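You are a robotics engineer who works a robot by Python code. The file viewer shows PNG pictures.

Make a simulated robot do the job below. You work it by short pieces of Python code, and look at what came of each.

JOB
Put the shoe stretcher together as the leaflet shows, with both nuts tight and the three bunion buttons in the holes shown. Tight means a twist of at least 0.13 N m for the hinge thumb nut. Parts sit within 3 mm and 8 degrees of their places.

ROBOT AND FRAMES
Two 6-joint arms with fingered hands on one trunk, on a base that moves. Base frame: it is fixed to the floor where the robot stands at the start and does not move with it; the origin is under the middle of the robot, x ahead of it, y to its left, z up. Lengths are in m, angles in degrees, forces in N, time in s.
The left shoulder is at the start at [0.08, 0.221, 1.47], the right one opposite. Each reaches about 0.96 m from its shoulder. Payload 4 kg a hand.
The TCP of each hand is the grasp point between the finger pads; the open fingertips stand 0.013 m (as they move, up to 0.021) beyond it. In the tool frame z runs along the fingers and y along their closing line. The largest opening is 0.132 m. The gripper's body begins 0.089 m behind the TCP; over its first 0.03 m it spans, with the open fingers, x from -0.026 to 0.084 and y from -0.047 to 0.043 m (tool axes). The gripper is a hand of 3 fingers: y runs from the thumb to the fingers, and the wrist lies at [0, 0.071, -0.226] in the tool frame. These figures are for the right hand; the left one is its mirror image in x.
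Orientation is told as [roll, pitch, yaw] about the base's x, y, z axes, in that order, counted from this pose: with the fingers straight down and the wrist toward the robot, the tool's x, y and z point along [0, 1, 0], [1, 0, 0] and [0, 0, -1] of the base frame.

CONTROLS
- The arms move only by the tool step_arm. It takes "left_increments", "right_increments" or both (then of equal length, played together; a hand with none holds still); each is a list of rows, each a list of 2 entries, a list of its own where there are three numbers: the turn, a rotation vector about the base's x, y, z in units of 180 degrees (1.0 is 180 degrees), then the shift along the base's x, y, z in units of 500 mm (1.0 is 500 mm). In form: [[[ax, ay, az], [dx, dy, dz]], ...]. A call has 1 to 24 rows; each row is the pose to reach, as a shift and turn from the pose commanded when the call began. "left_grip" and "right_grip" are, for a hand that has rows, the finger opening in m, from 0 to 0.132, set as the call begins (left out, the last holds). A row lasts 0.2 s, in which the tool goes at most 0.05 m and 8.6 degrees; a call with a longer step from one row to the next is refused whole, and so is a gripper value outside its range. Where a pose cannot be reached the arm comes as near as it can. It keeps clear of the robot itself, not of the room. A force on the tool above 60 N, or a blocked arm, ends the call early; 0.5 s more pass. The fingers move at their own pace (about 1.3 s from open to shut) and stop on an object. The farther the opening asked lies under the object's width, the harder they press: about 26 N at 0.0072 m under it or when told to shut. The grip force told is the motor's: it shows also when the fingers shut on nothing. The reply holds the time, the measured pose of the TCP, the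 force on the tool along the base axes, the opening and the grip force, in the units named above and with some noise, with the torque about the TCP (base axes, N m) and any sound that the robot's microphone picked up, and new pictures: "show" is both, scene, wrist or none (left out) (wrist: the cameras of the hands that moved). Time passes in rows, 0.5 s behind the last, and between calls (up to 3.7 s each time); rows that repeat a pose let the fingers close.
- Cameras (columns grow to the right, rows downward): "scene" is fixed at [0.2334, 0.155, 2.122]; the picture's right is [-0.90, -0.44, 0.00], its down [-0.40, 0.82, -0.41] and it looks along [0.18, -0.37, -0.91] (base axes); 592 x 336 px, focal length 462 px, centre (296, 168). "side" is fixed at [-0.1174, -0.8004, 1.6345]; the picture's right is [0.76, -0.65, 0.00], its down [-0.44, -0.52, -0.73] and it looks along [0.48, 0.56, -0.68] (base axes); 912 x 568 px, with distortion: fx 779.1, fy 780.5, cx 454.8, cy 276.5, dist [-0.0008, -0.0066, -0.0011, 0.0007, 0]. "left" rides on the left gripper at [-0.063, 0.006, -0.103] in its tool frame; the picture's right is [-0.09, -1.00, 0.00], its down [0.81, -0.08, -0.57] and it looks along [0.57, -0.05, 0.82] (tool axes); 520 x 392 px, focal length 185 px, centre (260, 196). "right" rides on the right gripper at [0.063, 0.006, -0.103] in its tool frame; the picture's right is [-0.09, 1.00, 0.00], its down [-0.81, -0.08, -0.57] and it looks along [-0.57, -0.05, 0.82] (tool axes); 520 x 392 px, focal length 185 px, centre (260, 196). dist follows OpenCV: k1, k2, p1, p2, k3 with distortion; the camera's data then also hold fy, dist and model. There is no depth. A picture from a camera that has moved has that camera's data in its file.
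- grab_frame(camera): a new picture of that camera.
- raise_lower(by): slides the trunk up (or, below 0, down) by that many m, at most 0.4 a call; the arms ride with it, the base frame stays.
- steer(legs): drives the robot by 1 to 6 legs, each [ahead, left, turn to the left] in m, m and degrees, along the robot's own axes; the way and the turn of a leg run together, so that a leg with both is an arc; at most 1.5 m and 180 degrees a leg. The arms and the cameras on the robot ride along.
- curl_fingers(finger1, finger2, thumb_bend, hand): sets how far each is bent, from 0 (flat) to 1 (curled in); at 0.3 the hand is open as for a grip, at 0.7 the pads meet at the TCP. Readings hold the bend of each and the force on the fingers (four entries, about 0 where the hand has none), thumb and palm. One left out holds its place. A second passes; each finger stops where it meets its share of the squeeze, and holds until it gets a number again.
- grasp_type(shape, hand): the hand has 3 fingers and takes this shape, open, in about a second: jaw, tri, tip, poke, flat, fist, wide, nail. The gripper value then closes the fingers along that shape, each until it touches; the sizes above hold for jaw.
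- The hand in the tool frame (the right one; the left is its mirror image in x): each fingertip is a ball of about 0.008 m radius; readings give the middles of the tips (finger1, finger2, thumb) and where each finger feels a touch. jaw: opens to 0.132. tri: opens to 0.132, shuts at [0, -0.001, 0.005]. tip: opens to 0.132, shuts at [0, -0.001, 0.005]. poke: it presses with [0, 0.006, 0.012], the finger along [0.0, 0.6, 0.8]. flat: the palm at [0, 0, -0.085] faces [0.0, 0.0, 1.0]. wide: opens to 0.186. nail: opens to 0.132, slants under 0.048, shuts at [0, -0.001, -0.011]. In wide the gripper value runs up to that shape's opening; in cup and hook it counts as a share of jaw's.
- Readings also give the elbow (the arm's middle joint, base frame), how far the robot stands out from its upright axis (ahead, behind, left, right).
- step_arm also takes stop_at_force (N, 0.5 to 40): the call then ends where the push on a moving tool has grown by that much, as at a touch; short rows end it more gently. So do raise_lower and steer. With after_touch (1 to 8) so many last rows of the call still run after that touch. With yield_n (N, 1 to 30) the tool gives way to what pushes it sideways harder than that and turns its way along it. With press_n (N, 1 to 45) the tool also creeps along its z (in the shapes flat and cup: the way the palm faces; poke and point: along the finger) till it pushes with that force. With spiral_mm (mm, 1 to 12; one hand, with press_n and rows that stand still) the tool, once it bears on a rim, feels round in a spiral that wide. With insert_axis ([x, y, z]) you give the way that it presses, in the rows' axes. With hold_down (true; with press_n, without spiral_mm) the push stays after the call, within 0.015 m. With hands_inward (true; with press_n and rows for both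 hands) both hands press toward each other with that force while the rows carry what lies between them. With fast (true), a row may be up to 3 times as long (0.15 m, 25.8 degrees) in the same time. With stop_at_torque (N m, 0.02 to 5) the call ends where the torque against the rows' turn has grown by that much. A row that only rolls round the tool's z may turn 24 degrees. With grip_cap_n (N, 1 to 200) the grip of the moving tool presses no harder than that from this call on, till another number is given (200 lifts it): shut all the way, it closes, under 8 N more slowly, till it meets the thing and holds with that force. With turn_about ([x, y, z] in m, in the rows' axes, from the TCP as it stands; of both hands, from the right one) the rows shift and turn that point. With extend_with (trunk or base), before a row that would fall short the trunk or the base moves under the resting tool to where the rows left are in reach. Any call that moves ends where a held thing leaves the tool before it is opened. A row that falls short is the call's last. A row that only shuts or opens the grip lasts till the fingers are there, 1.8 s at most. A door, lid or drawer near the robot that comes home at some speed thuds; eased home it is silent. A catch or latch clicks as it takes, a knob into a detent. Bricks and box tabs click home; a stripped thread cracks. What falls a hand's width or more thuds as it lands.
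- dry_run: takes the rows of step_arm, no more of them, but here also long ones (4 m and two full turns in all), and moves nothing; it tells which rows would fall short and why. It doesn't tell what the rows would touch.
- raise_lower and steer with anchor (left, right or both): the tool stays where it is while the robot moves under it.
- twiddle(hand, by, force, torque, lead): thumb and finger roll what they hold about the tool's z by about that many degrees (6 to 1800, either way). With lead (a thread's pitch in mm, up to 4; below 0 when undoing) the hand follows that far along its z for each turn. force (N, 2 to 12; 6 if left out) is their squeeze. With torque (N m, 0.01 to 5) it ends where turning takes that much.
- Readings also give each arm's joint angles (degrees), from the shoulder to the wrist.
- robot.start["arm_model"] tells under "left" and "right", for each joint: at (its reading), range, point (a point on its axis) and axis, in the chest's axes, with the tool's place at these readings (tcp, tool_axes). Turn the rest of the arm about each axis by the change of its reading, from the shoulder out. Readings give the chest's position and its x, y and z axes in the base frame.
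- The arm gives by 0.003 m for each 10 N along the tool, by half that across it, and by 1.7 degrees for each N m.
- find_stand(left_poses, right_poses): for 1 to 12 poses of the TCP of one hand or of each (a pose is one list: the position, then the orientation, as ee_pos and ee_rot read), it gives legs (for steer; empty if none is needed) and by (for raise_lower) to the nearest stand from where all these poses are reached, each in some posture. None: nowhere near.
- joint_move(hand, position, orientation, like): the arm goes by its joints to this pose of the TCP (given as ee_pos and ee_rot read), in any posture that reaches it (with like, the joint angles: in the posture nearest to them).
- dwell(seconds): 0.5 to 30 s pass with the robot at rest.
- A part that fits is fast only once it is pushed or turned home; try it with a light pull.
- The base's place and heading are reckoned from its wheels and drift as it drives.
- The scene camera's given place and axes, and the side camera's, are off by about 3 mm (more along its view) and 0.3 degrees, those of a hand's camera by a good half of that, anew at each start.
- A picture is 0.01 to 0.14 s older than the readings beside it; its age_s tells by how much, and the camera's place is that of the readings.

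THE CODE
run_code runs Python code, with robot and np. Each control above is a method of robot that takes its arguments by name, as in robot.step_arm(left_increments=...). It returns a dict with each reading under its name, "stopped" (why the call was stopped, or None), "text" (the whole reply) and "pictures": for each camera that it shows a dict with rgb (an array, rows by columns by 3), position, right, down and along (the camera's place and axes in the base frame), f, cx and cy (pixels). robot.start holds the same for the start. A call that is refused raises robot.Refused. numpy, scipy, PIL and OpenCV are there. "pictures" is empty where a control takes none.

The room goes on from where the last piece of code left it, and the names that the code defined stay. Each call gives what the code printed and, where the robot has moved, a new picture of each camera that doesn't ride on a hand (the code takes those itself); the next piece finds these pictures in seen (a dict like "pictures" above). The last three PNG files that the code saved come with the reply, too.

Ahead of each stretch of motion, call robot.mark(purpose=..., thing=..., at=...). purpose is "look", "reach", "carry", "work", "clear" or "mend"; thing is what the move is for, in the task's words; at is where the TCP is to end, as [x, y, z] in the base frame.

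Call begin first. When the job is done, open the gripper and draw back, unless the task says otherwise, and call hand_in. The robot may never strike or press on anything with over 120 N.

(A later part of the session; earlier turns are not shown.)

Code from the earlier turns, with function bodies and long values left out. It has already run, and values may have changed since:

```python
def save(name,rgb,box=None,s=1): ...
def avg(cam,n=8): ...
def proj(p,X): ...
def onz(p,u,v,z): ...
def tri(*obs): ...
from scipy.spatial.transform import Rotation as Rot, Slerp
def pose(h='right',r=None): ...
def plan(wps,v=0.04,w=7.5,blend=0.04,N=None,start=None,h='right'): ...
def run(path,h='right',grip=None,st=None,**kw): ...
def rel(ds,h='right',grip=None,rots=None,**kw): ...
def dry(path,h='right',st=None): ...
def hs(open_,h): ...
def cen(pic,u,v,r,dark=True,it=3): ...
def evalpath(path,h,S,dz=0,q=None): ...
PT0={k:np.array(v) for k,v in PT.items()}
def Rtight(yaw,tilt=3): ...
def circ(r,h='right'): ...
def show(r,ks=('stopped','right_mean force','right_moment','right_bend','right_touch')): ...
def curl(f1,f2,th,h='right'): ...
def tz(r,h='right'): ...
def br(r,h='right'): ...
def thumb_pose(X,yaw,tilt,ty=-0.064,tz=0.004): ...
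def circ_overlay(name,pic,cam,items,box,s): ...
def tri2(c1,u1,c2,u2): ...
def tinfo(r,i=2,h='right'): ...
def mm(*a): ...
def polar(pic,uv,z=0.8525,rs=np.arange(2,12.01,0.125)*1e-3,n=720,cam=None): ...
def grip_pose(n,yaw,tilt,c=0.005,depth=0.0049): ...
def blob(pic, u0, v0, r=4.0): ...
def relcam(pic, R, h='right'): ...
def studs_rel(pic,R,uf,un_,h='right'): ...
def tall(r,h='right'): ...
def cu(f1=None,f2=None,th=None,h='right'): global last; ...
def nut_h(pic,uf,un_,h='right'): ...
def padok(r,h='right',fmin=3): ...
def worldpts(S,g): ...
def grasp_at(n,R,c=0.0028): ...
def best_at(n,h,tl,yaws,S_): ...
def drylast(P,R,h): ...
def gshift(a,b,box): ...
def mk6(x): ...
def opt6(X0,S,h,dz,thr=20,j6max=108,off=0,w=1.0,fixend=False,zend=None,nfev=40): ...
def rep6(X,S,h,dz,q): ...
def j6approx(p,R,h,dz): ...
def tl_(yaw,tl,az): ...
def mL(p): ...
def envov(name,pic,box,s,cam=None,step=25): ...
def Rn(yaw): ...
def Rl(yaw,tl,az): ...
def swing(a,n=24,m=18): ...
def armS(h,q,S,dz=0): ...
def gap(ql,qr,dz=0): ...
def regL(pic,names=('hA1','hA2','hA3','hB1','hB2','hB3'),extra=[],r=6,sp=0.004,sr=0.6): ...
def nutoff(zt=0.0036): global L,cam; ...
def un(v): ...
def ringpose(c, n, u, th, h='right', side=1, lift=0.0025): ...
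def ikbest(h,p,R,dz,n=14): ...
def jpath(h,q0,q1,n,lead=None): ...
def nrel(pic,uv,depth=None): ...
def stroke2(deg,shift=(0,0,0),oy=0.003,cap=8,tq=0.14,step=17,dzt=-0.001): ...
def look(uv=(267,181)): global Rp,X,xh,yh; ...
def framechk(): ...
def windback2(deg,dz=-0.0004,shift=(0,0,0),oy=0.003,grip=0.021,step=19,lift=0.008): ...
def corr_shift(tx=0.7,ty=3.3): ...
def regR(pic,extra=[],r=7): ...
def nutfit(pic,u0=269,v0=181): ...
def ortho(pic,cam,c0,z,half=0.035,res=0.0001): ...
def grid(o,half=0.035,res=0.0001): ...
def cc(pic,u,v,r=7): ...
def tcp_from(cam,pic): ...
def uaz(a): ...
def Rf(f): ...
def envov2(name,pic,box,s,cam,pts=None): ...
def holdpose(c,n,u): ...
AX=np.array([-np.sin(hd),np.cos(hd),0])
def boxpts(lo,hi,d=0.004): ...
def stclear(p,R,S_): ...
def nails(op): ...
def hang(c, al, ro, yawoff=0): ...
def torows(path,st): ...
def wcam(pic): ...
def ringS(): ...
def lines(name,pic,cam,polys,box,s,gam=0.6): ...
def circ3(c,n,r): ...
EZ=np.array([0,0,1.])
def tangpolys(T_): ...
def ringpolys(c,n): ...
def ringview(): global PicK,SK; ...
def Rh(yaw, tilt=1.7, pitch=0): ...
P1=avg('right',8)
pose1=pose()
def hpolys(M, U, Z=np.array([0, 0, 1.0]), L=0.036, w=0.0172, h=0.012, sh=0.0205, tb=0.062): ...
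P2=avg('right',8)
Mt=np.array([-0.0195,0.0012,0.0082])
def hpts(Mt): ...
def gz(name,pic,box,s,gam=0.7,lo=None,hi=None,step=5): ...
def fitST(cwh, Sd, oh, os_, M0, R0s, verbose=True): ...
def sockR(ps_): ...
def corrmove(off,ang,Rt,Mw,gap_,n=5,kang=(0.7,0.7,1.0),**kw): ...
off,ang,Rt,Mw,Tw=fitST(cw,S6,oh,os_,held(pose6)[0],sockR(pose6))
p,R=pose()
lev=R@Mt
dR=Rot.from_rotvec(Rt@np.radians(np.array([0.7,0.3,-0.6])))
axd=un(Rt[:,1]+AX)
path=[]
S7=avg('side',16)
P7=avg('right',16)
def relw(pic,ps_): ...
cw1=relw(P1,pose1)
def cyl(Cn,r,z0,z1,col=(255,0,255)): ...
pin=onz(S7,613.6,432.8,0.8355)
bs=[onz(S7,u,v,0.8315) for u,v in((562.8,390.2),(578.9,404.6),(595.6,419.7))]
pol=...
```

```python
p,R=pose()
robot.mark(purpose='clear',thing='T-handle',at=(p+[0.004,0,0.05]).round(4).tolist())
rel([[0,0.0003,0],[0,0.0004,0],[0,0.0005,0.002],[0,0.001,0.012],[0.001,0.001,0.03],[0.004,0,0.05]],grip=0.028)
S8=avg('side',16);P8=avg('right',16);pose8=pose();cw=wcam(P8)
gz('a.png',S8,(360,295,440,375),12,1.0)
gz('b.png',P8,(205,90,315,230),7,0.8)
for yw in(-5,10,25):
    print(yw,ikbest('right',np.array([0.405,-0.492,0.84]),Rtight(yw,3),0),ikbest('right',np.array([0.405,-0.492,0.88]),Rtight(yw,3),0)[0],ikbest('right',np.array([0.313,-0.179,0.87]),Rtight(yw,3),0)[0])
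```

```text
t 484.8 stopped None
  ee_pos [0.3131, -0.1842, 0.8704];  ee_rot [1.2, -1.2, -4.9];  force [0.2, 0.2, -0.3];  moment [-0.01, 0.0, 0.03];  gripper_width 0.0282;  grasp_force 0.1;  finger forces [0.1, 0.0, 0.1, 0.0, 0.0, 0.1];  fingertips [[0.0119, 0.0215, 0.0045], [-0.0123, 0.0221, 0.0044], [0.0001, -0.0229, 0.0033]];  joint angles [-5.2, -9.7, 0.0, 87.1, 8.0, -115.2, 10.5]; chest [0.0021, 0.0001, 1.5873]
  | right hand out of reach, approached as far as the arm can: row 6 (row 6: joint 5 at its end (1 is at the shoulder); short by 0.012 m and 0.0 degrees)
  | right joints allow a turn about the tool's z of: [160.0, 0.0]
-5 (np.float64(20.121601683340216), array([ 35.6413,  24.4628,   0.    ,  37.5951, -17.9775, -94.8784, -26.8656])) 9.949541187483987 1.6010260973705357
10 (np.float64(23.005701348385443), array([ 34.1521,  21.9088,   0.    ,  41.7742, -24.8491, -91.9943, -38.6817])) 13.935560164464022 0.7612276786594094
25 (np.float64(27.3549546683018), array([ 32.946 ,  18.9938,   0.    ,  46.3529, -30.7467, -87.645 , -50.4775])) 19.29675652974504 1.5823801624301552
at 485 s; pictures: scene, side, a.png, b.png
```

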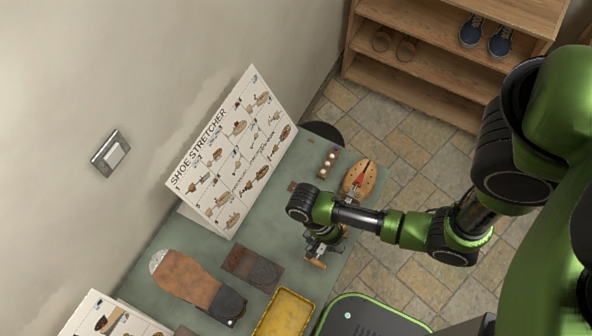

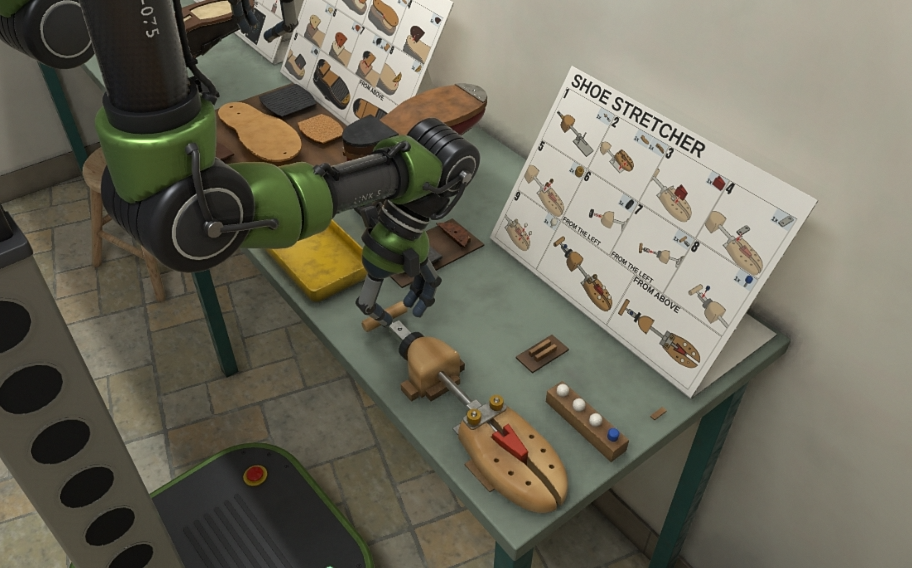

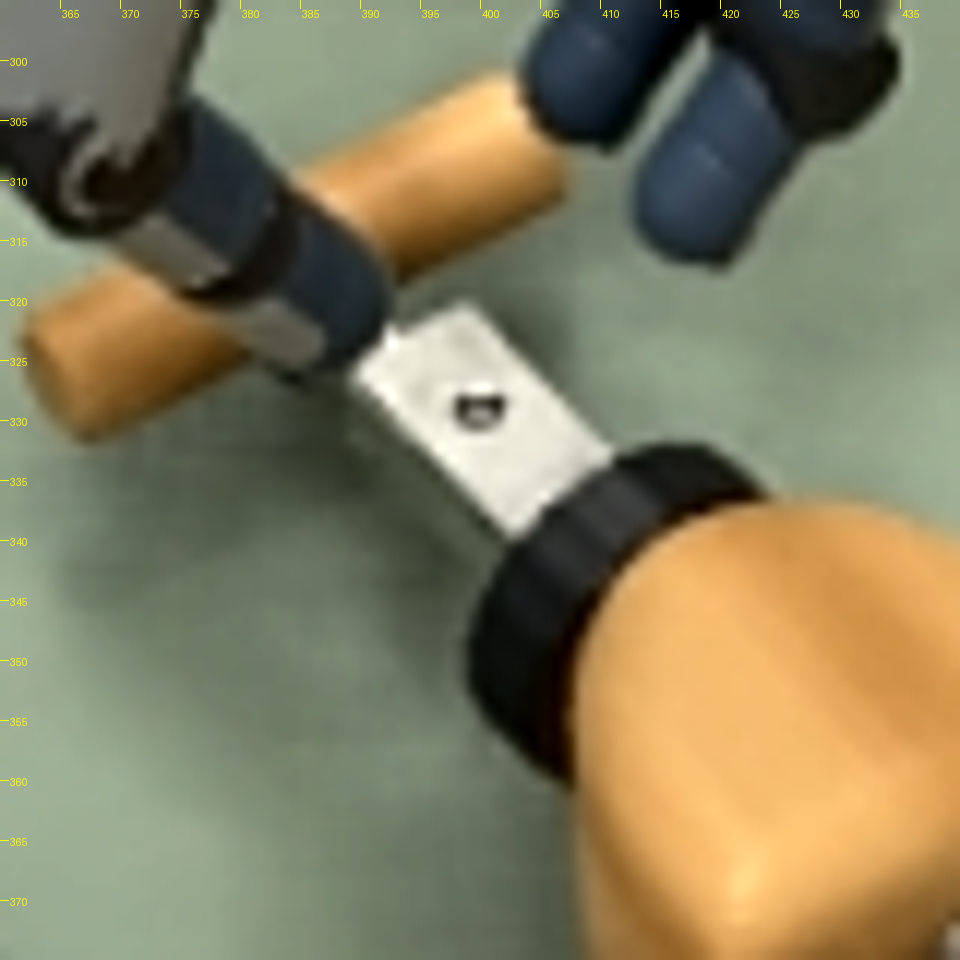

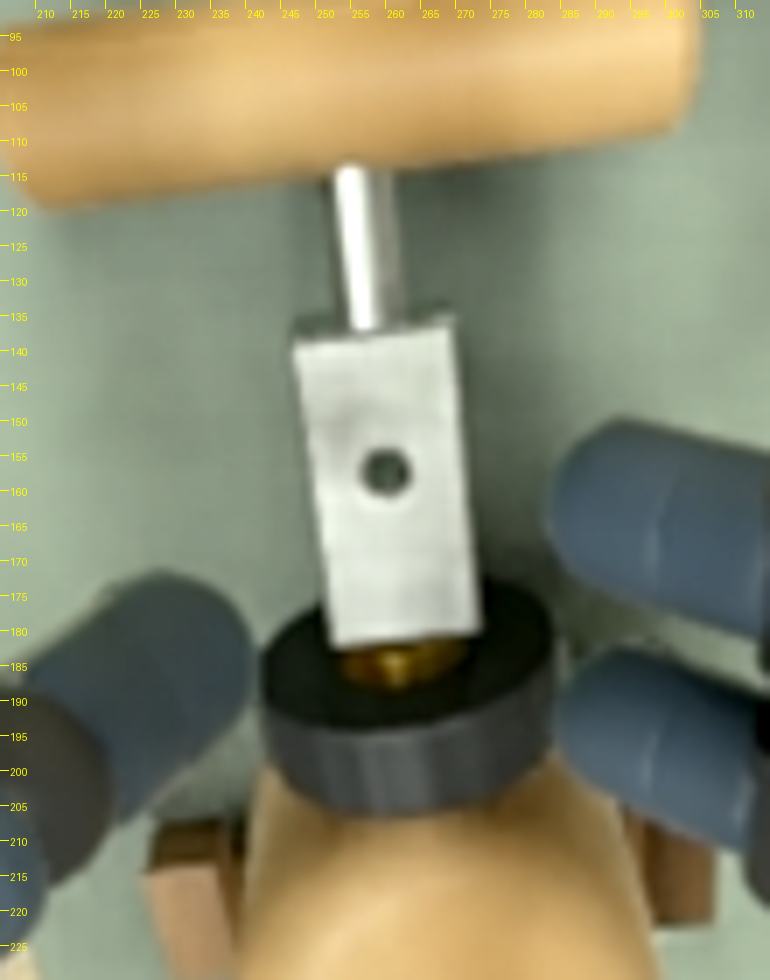

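```python
HP=tri((S8,399.9,329.0),(cw,260.1,157.3));print(HP)
HP=np.array([0.3127,-0.1786,0.8343])
def vis(X,p,R,S_,cam):
    Xs=S_[:,:3]@R.T+p;d=un(cam-X);t=(Xs-X)@d;q=np.linalg.norm(Xs-X-np.outer(t,d),axis=1)-S_[:,3]
    return q[t>0].min()*1e3
Sg=hs(0.010,'right')
for yw in range(-60,200,15):
    R=Rtight(yw,3);p=HP+[0,0,0.036]-R@[0,0.003,0]
    m,q=ikbest('right',p,R,0,n=6)
    m2,q2=ikbest('right',np.array([0.405,-0.492,0.84]),R,0,n=6)
    arm=''
    print(yw,'place m %.0f'%m,None if q is None else q.round(0),'vis tip %.0f hole %.0f'%(vis(HP+[0,0,0.003],p,R,Sg,S8['position']),vis(HP,p,R,Sg,S8['position'])),'| pick m %.0f'%m2,None if q2 is None else q2[-1].round(0))
```

```text
(array([ 0.3125, -0.18  ,  0.8361]), [0.0002, 0.0002])
-60 place m 18 [  1. -15.   0.  92.  31. -97.  57.] vis tip 2 hole 3 | pick m 19 16.0
-45 place m 12 [  -1.  -13.    0.   90.   26. -103.   46.] vis tip 5 hole 6 | pick m 18 4.0
-30 place m 7 [  -3.  -12.    0.   89.   20. -108.   34.] vis tip 8 hole 10 | pick m 18 -7.0
-15 place m 3 [  -6.  -11.    0.   88.   13. -112.   22.] vis tip 12 hole 13 | pick m 19 -19.0
0 place m 1 [  -8.  -11.    0.   88.    5. -114.    9.] vis tip 10 hole 11 | pick m 21 -31.0
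15 place m 1 [ -11.  -10.    0.   88.   -3. -114.   -4.] vis tip 6 hole 8 | pick m 24 -43.0
30 place m 2 [ -14.  -11.    0.   88.  -10. -113.  -17.] vis tip 3 hole 4 | pick m 29 -54.0
45 place m 5 [ -17.  -12.    0.   89.  -18. -110.  -30.] vis tip -0 hole 2 | pick m 35 -66.0
60 place m 10 [ -19.  -13.    0.   90.  -24. -105.  -41.] vis tip -1 hole 1 | pick m 43 -78.0
75 place m 16 [-21. -14.   0.  91. -29. -99. -53.] vis tip 2 hole 3 | pick m 51 -91.0
90 place m 23 [-23. -16.   0.  93. -34. -92. -64.] vis tip 5 hole 6 | pick m 60 -105.0
105 place m 31 [-24. -18.   0.  94. -37. -84. -75.] vis tip 8 hole 10 | pick m 50 -122.0
120 place m 40 [-24. -20.   0.  96. -38. -75. -86.] vis tip 12 hole 13 | pick m 29 -143.0
135 place m 44 [-23. -22.   0.  97. -38. -64. -98.] vis tip 9 hole 11 | pick m 2 -170.0
150 place m 42 [ -21.  -24.    0.   98.  -35.  -54. -113.] vis tip 6 hole 7 | pick m 11 161.0
165 place m 39 [ -17.  -26.    0.   99.  -27.  -44. -133.] vis tip 3 hole 4 | pick m 36 136.0
180 place m 13 [ -13.  -26.    0.   99.  -13.  -38. -159.] vis tip 0 hole 2 | pick m 56 116.0
195 place m 2 [ -9. -26.   0. 100.   6. -36. 170.] vis tip 1 hole 3 | pick m 58 100.0
at 485 s; pictures: none, as the robot has not moved
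```

```python
Rp=Rtight(-2.5,3)
PIN=np.array([0.4070,-0.4922,0.8358])
pa=PIN+[0,0,0.030]-Rp@[0,0.0,0.0]
SS=hs(0.028,'right')
path=plan([(np.array([0.345,-0.178,0.871]),Rtight(-5,7)),(np.array([0.395,-0.23,0.873]),Rtight(-5,8)),(np.array([0.405,-0.46,0.875]),Rp),(pa,Rp)],v=0.04,w=5,blend=0.04)
qs=evalpath(path,'right',SS);print([np.round(stclear(p,R,SS)).tolist() for p,R in path]);d=dry(path);print(len(path),d)
```

```text
n 11 margin [2, 4, 4, 4, 4, 4, 5, 6, 9, 12, 14]
 clear [95, 98, 125, 146, 143, 140, 137, 134, 130, 125, 122] arm 164
[[18.0, 54.0], [19.0, 54.0], [15.0, 55.0], [24.0, 55.0], [31.0, 56.0], [59.0, 57.0], [94.0, 57.0], [132.0, 58.0], [164.0, 58.0], [179.0, 53.0], [186.0, 50.0]]
11 every row is in reach
at 485 s; pictures: scene, side
```

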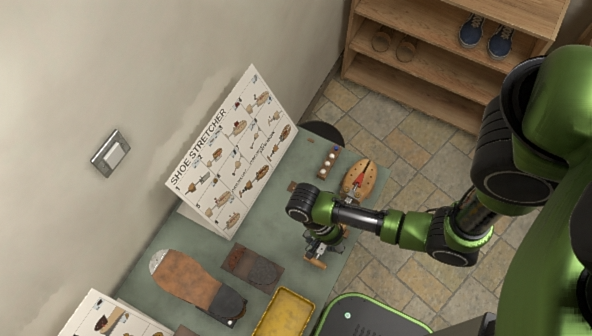

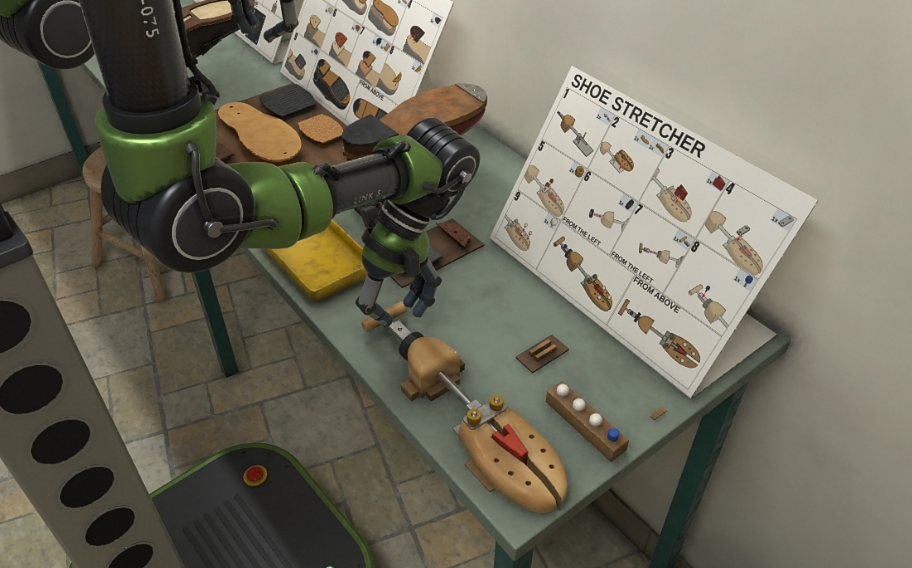

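```python
robot.mark(purpose='reach',thing='blue pin',at=(PIN+[0,0,0.003]).round(4).tolist())
run(path,grip=0.024)
Q1=avg('right',12);SQ1=avg('side',10);poseQ1=pose();cw=wcam(Q1)
save('a.png',Q1['rgb'],s=2)
pol=cyl(PIN,0.007,0.826,0.8358)
for b in bs: pol+=cyl(b,0.008,0.826,0.833)
lines('b.png',Q1,cw,pol,(215,90,315,205),9,gam=0.8)
gz('c.png',SQ1,(570,380,660,470),11,0.8)
```

```text
t 488.1 stopped None
  ee_pos [0.4086, -0.4905, 0.8673];  ee_rot [0.3, -3.1, -2.7];  force [0.3, 0.6, 0.3];  moment [0.02, 0.02, 0.01];  gripper_width 0.0233;  grasp_force 0.0;  finger forces [0.0, 0.1, 0.0, 0.1, 0.0, 0.0];  fingertips [[0.0114, 0.0195, 0.0056], [-0.0123, 0.0203, 0.0049], [-0.0001, -0.0206, 0.0041]];  joint angles [35.3, 19.6, 0.0, 51.0, -19.1, -102.2, -31.5]; chest [0.0031, -0.0004, 1.5873]
  | right joints allow a turn about the tool's z of: [210.0, -130.0]
at 488 s; pictures: scene, side, a.png, b.png, c.png
```

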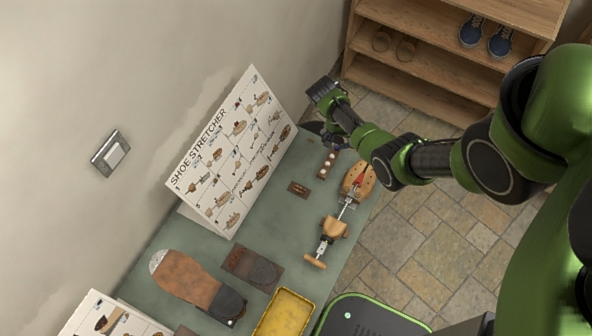

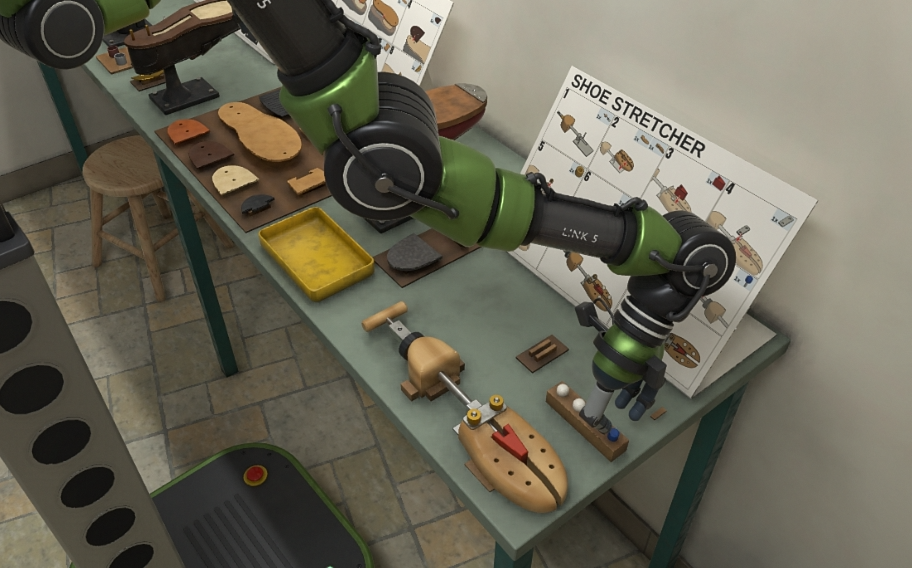

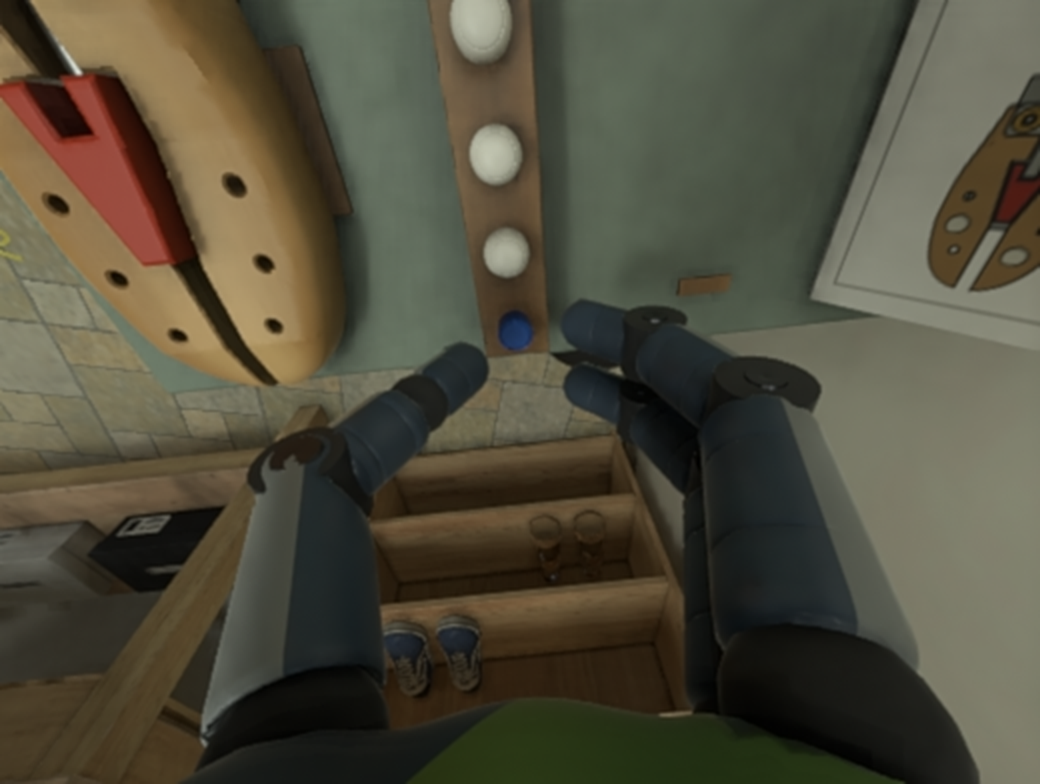

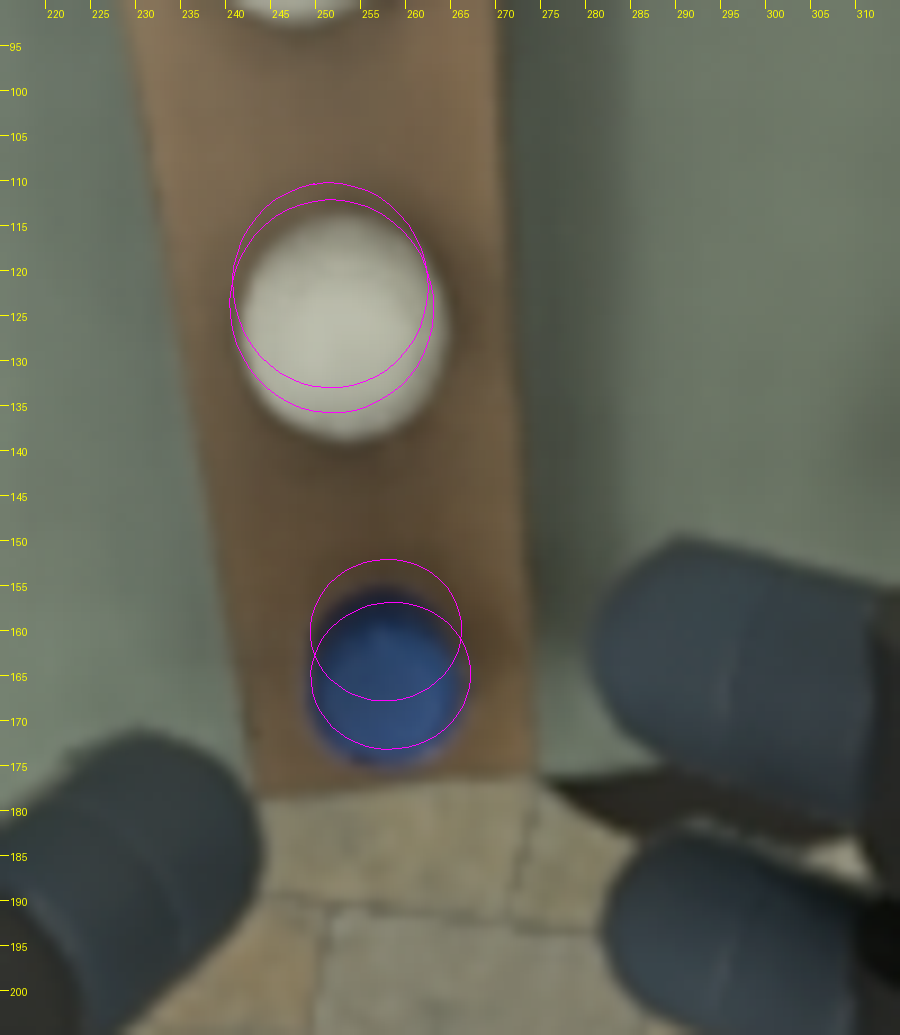

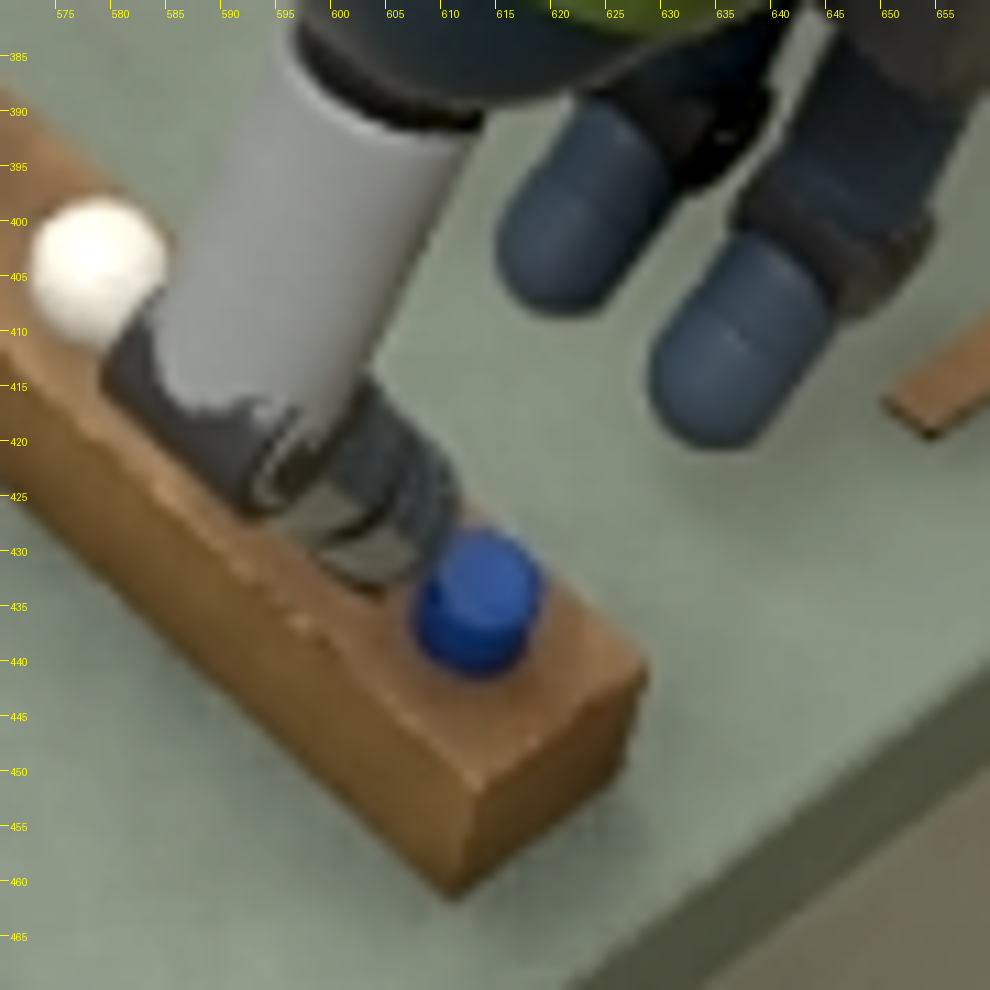

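```python
p,R=poseQ1
FT=lambda op:np.array([[0.012,op/2+0.008,0.005],[-0.012,op/2+0.008,0.005],[0,-op/2-0.009,0.004]])
ftw=FT(0.024)@R.T+p
print(proj(SQ1,ftw))
circ_overlay('a.png',SQ1,SQ1,[('ball',x,0.0078) for x in ftw],(590,385,655,445),15)
print('pin by hand cam',onz(cw,257.6,167.2,0.8358),'tri',tri((SQ1,613.6,432.8),(cw,257.6,167.2)))
for k,(a,b) in {'c1':((629.2,440.3),(274.6,176.2)),'c2':((613.2,451.5),(243.3,178.8))}.items(): print(k,tri((SQ1,*a),(cw,*b)))
for n in('hB1','hB2','hB3','hA1','hA2','hA3'):
    u,v=proj(cw,PT0[n]);print(n,np.round((u,v),1))
gz('b.png',Q1,(10,75,160,185),7,0.8)
```

```text
[[621.8541 403.3242]
 [636.3604 415.8165]
 [605.4711 426.9834]]
pin by hand cam [ 0.4061 -0.4937  0.8358] tri (array([ 0.4056, -0.4924,  0.8375]), [0.0007, 0.0007])
c1 (array([ 0.4187, -0.5084,  0.8271]), [0.0008, 0.0008])
c2 (array([ 0.3912, -0.5064,  0.8268]), [0.0009, 0.0009])
hB1 [120.7  88.4]
hB2 [135.5 128.5]
hB3 [141.  160.3]
hA1 [31.2 99.1]
hA2 [ 61.9 137. ]
hA3 [ 92.3 165.6]
at 488 s; pictures: a.png, b.png
```

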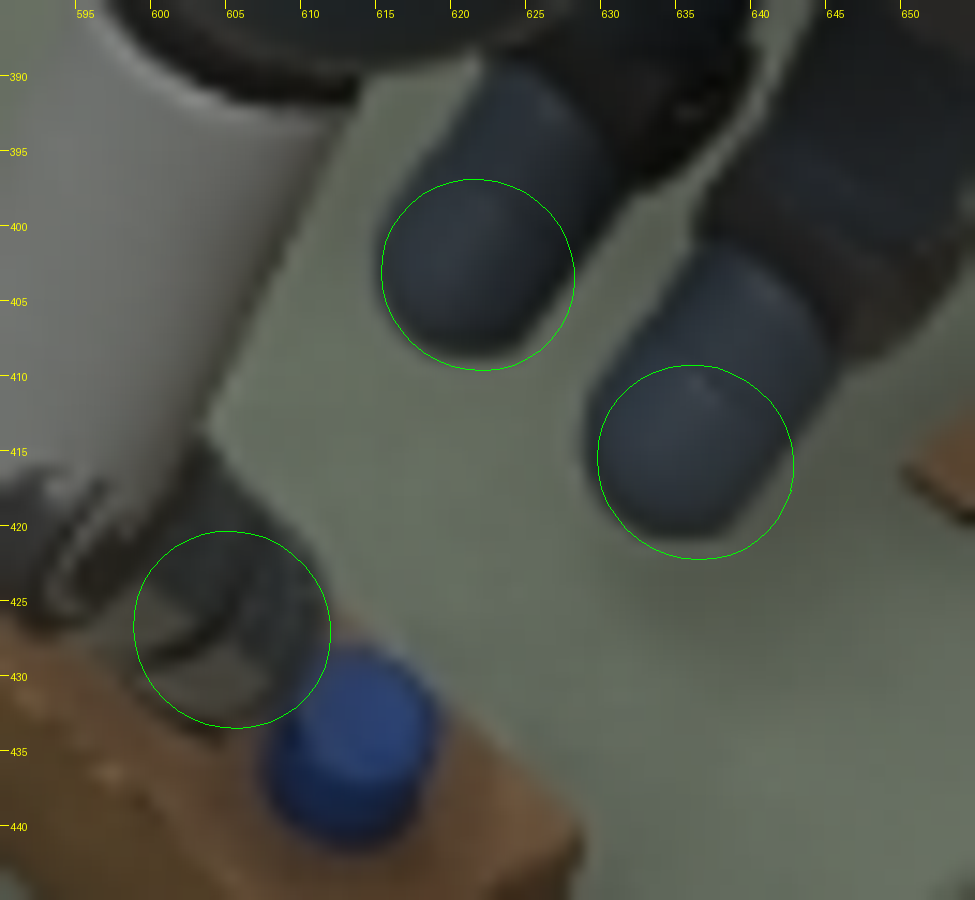

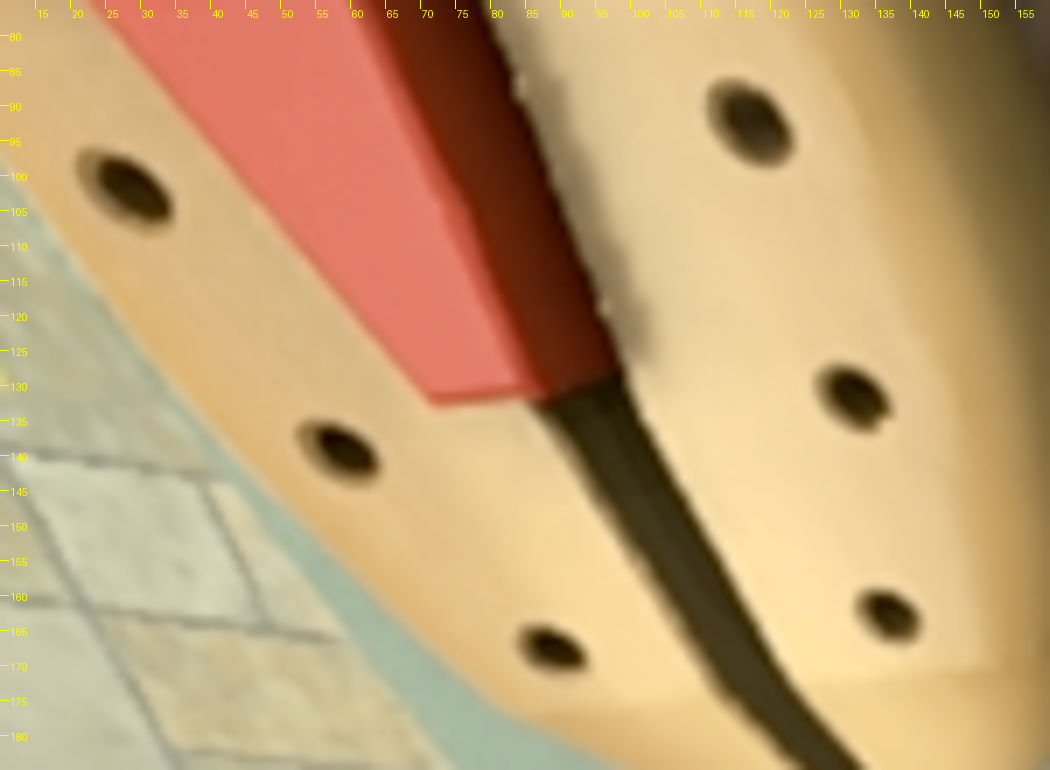

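```python
o=np.array([1.1,0.6])
print('pin',tri((SQ1,*(o+[613.6,432.8])),(cw,257.6,167.2)))
for k,(a,b) in {'c1':((629.2,440.3),(274.6,176.2)),'c2':((613.2,451.5),(243.3,178.8)),'b3':((595.6,419.7),(253,126.3))}.items(): print(k,tri((SQ1,*(o+a)),(cw,*b)))
HH={'hB1':(117.2,92.5),'hB2':(132,131.9),'hB3':(136.9,163),'hA1':(27.8,102.3),'hA2':(58.3,139.7),'hA3':(88.8,167.8)}
HS={}
for n in HH:
    u,v=proj(SQ1,PT0[n]);HS[n]=cen(SQ1,u,v,5);print(n,np.round(HS[n],1),tri((SQ1,*(o+HS[n])),(cw,*HH[n])),onz(cw,*HH[n],0.832).round(4))
```

```text
pin (array([ 0.406 , -0.4932,  0.8366]), [0.0001, 0.0001])
c1 (array([ 0.4191, -0.5093,  0.8261]), [0.0002, 0.0002])
c2 (array([ 0.3916, -0.5072,  0.826 ]), [0.0003, 0.0003])
b3 (array([ 0.4074, -0.4633,  0.8315]), [0.0001, 0.0001])
hB1 [531.5 436.6] (array([ 0.3268, -0.4298,  0.8331]), [0.0002, 0.0002]) [ 0.3263 -0.43    0.832 ]
hB2 [543.2 450.6] (array([ 0.3232, -0.4536,  0.8331]), [0.0003, 0.0003]) [ 0.3227 -0.4541  0.832 ]
hB3 [551.6 466.7] (array([ 0.3147, -0.4761,  0.8329]), [0.0003, 0.0003]) [ 0.3142 -0.4766  0.832 ]
hA1 [496.4 460.5] (array([ 0.2702, -0.4269,  0.8332]), [0.0003, 0.0003]) [ 0.2692 -0.4272  0.832 ]
hA2 [510.8 473.2] (array([ 0.2713, -0.451 ,  0.8331]), [0.0002, 0.0002]) [ 0.2702 -0.4514  0.832 ]
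hA3 [528.3 483.3] (array([ 0.2775, -0.4741,  0.8329]), [0.0002, 0.0002]) [ 0.2767 -0.4745  0.832 ]
at 488 s; pictures: none, as the robot has not moved
```

```python
PIN=onz(cw,257.6,166.7,0.835);print(PIN)
pt=PIN+[0,0,0.008]-Rp@[0,0.0024,0.005]
path=plan([(pt,Rp)],v=0.008)
print(len(path),pt)
run(path,grip=0.0105)
Q2=avg('right',16);SQ2=avg('side',12);poseQ2=pose();cw=wcam(Q2)
p,R=poseQ2
pol=cyl(PIN,0.007,0.8255,0.835)
lines('b.png',Q2,cw,pol,(225,135,305,215),12,gam=0.7)
gz('c.png',SQ2,(585,395,655,465),14,0.8)
```

```text
[ 0.4062 -0.4937  0.835 ]
5 [ 0.4035 -0.4936  0.8479]
t 489.5 stopped None
  ee_pos [0.4045, -0.4928, 0.847];  ee_rot [-0.1, -3.2, -2.1];  force [0.0, 0.1, -0.4];  moment [0.02, -0.01, 0.01];  gripper_width 0.011;  grasp_force 0.0;  finger forces [0.0, 0.0, 0.0, 0.0, 0.0, 0.1];  fingertips [[0.0113, 0.0115, 0.0055], [-0.0124, 0.0118, 0.0049], [0.0002, -0.0132, 0.004]];  joint angles [35.8, 21.0, 0.0, 45.2, -19.6, -97.5, -30.7]; chest [0.003, -0.0004, 1.5873]
  | right joints allow a turn about the tool's z of: [210.0, -130.0]
at 490 s; pictures: scene, side, b.png, c.png
```

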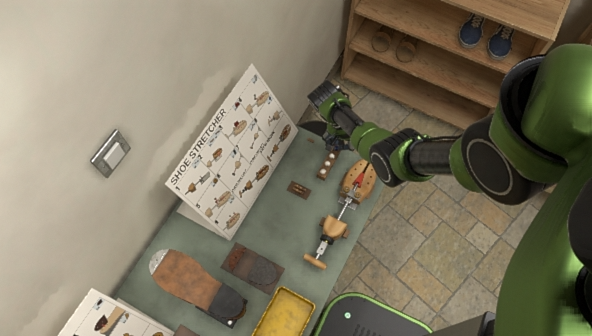

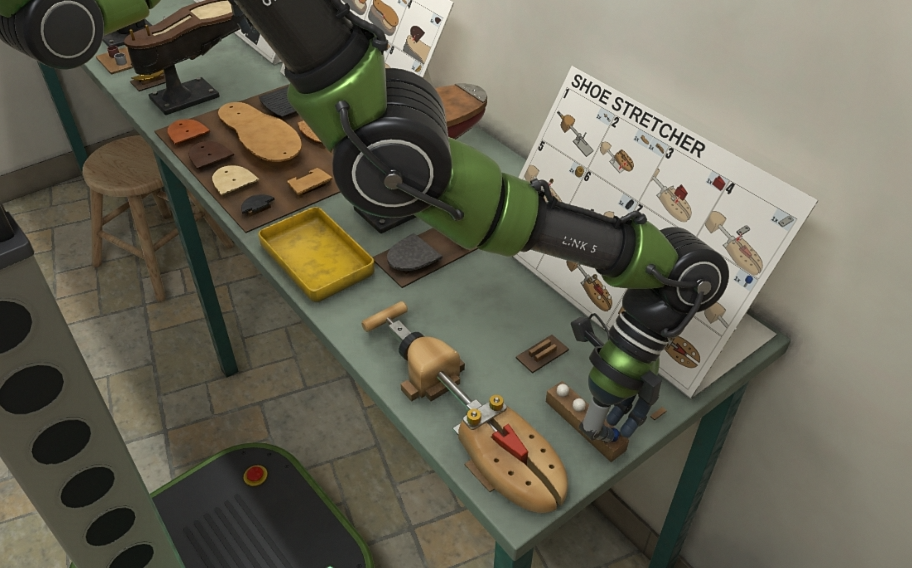

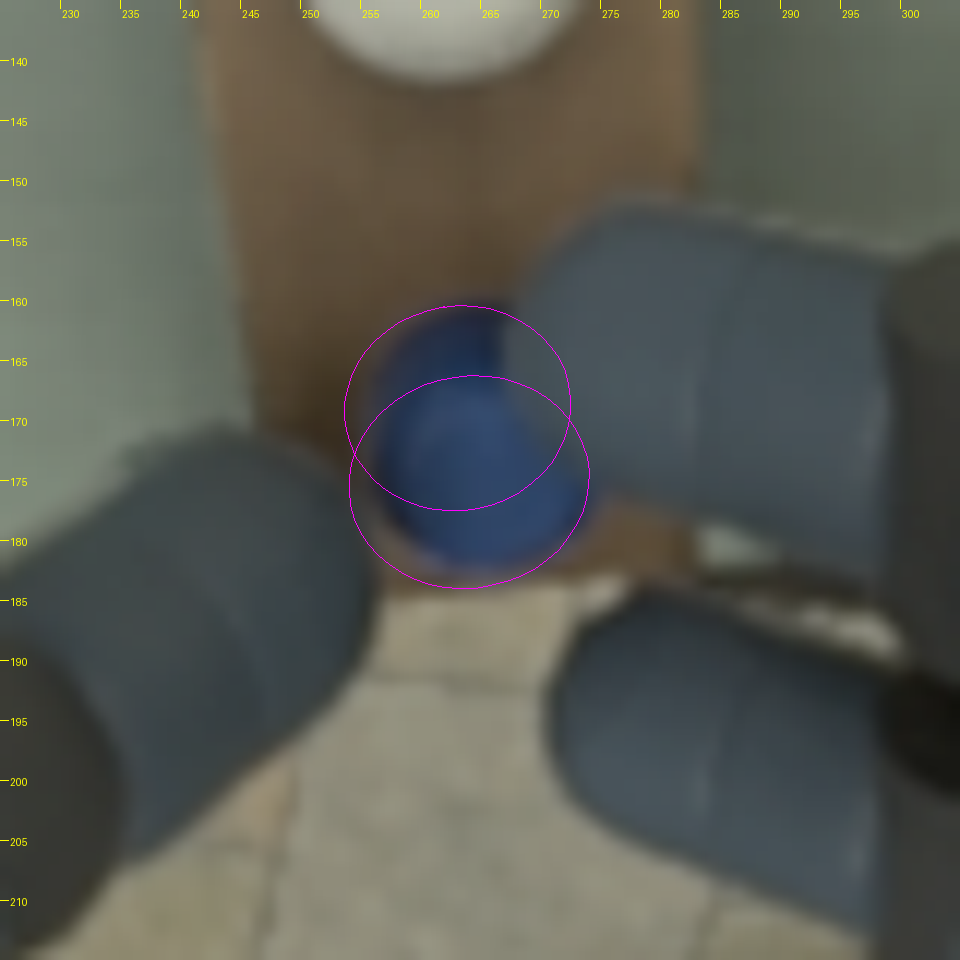

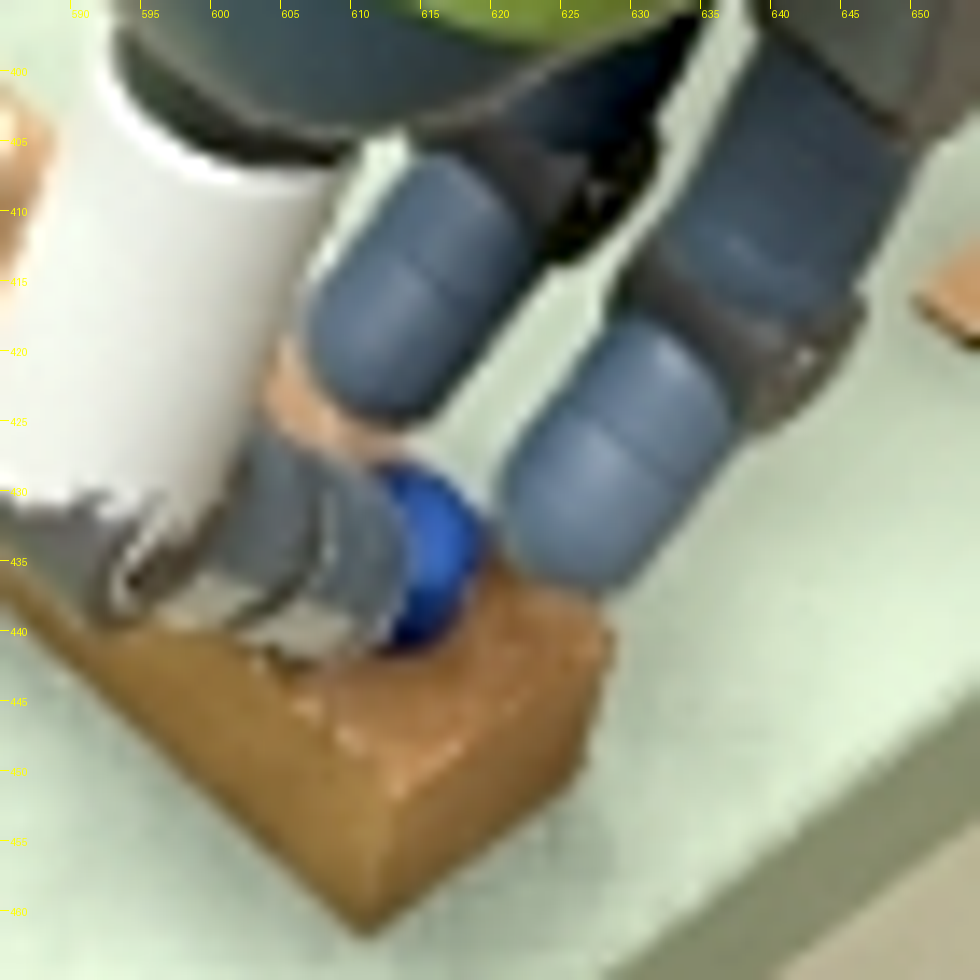

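```python
rel([[0,-0.0002,-z*1e-3] for z in(1.5,3,4.5,6,7,8,9,10,11,12)],stop_at_force=2.5)
Q3=avg('right',16);SQ3=avg('side',12);poseQ3=pose();cw=wcam(Q3)
gz('b.png',Q3,(225,135,305,215),12,0.7)
gz('c.png',SQ3,(585,395,655,465),14,0.8)
```

```text
t 492.2 stopped stopped in row 10 (right hand): the force on the tool changed by as much as was asked; the commanded pose now lies on the row's line, as far along as the tool got
  ee_pos [0.4034, -0.4931, 0.8383];  ee_rot [-0.1, -3.3, -2.1];  force [0.7, -0.7, 1.5];  moment [0.0, -0.02, 0.01];  gripper_width 0.0098;  grasp_force 0.1;  finger forces [0.9, 0.8, 0.0, 0.1, 0.0, 0.1];  fingertips [[0.0116, 0.013, 0.0046], [-0.0117, 0.0127, 0.0052], [-0.0008, -0.0151, 0.0042]];  joint angles [35.9, 22.7, 0.0, 40.6, -19.5, -94.7, -29.8]; chest [0.0029, -0.0001, 1.5873]
  | right_touch: [[0.0119, 0.0113, 0.0141], [-0.0088, 0.0115, 0.014], -]
  | right joints allow a turn about the tool's z of: [210.0, -130.0]
  | stopped in row 10 (right hand): the force on the tool changed by as much as was asked; the commanded pose now lies on the row's line, as far along as the tool got
at 492 s; pictures: scene, side, b.png, c.png
```

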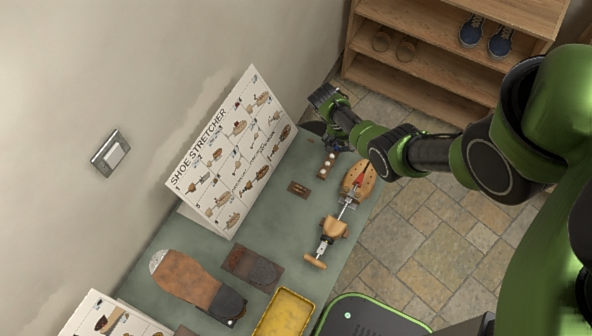

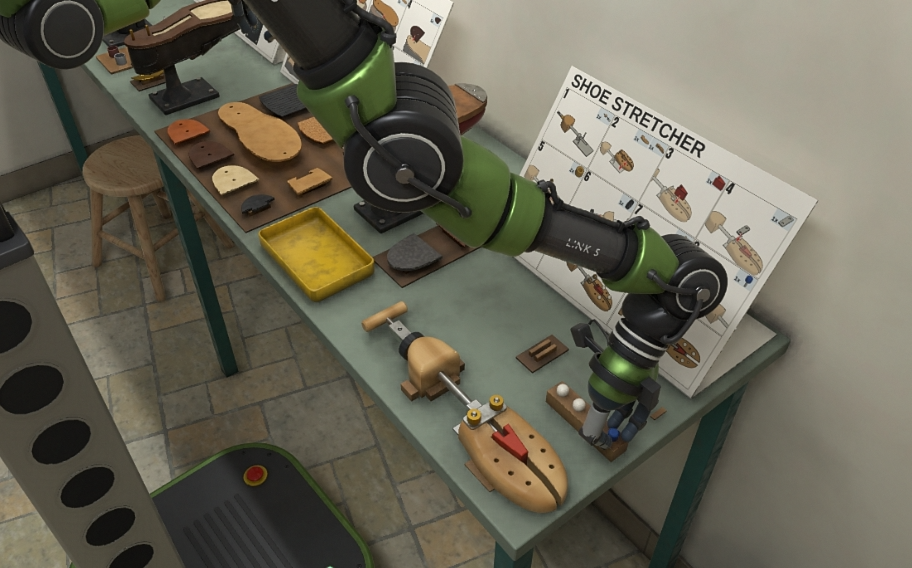

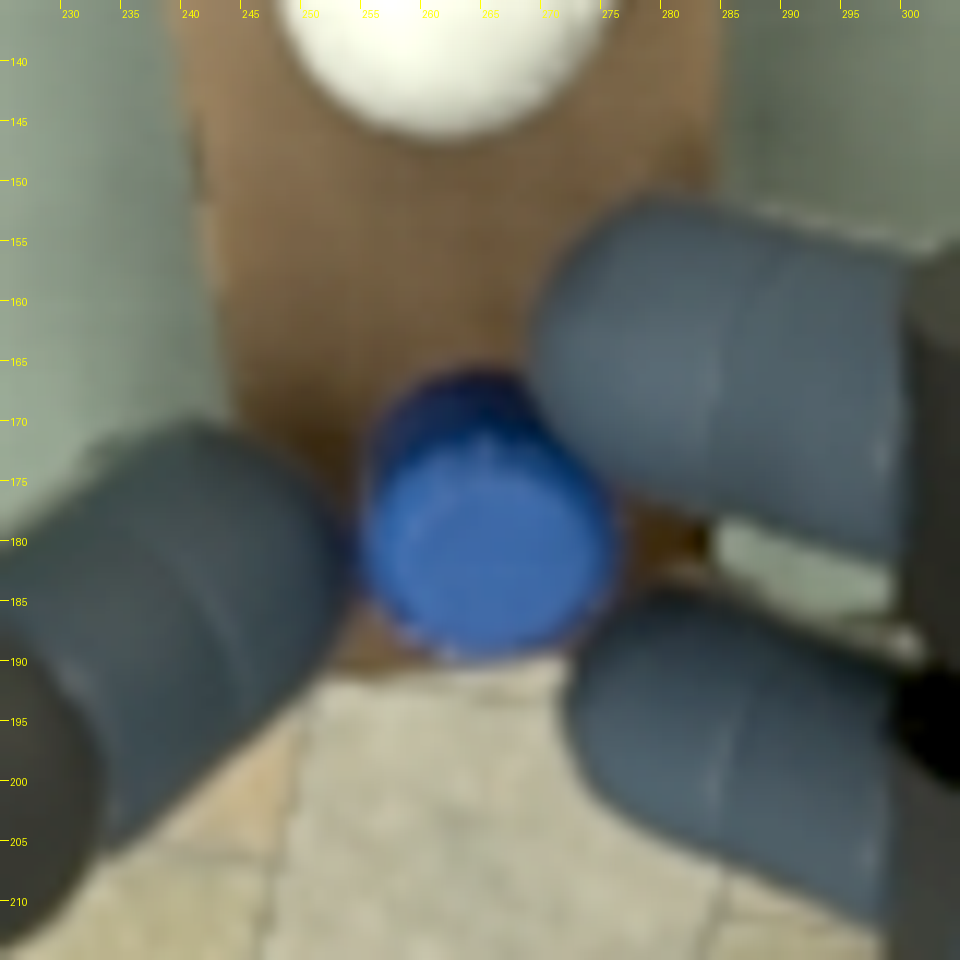

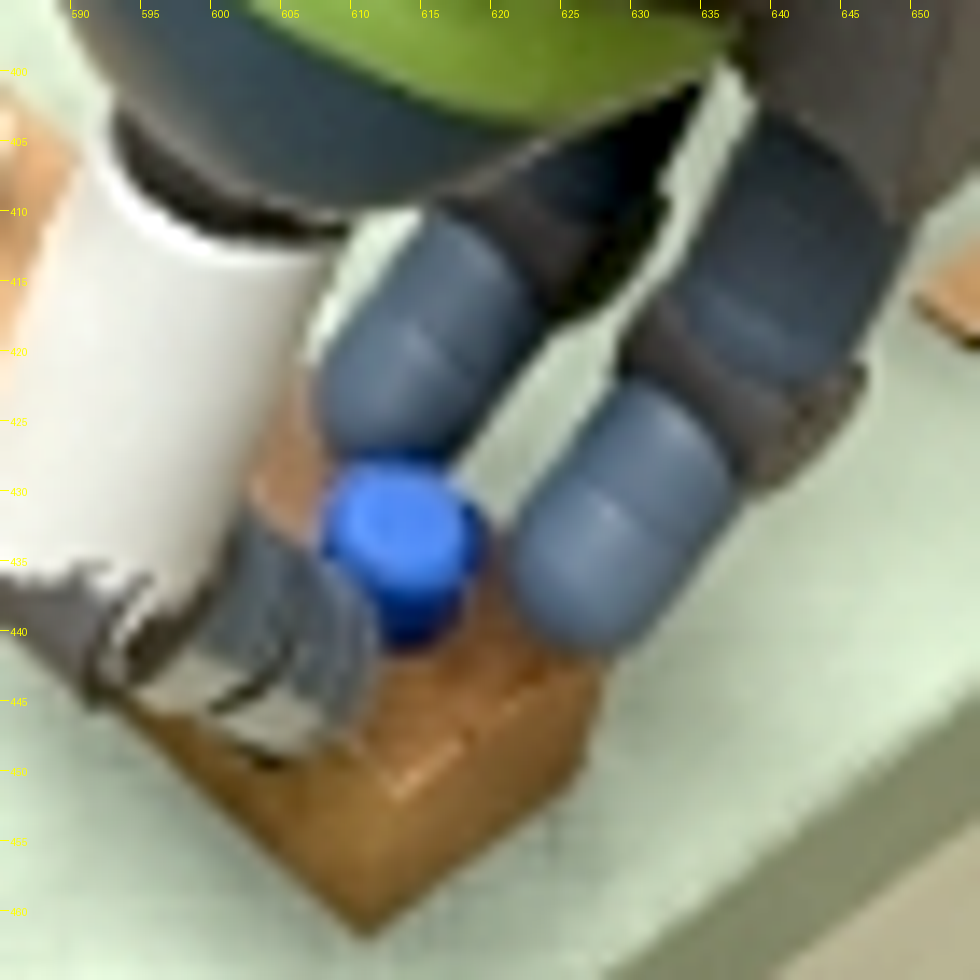

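```python
rel([[0,0,0.0004]]*4,grip=0.0012,grip_cap_n=8)
Q4=avg('right',16);SQ4=avg('side',12);poseQ4=pose();cw=wcam(Q4)
gz('b.png',Q4,(225,135,305,215),12,0.7)
gz('c.png',SQ4,(585,395,655,465),14,0.8)
```

```text
t 493.6 stopped None
  ee_pos [0.4034, -0.4937, 0.8385];  ee_rot [0.0, -3.3, -2.2];  force [-1.2, 0.2, 1.8];  moment [0.05, 0.03, -0.04];  gripper_width 0.0033;  grasp_force 8.0;  finger forces [7.5, 2.5, 0.0, 0.0, 8.5, 0.1];  fingertips [[0.0117, 0.0099, 0.0047], [-0.0121, 0.0066, 0.0046], [0.0, -0.0117, 0.0046]];  joint angles [35.9, 22.7, 0.0, 40.6, -19.5, -94.7, -29.8]; chest [0.0029, -0.0002, 1.5871]
  | left_mean force: [0.09, 0.08, 0.07]
  | right_mean force: [-1.98, -0.32, 2.37]
  | right_touch: [[0.0095, 0.0081, 0.0087], [-0.0047, 0.0056, 0.0046], [-0.0013, -0.0067, 0.0084]]
  | right joints allow a turn about the tool's z of: [210.0, -130.0]
at 494 s; pictures: scene, side, b.png, c.png
```

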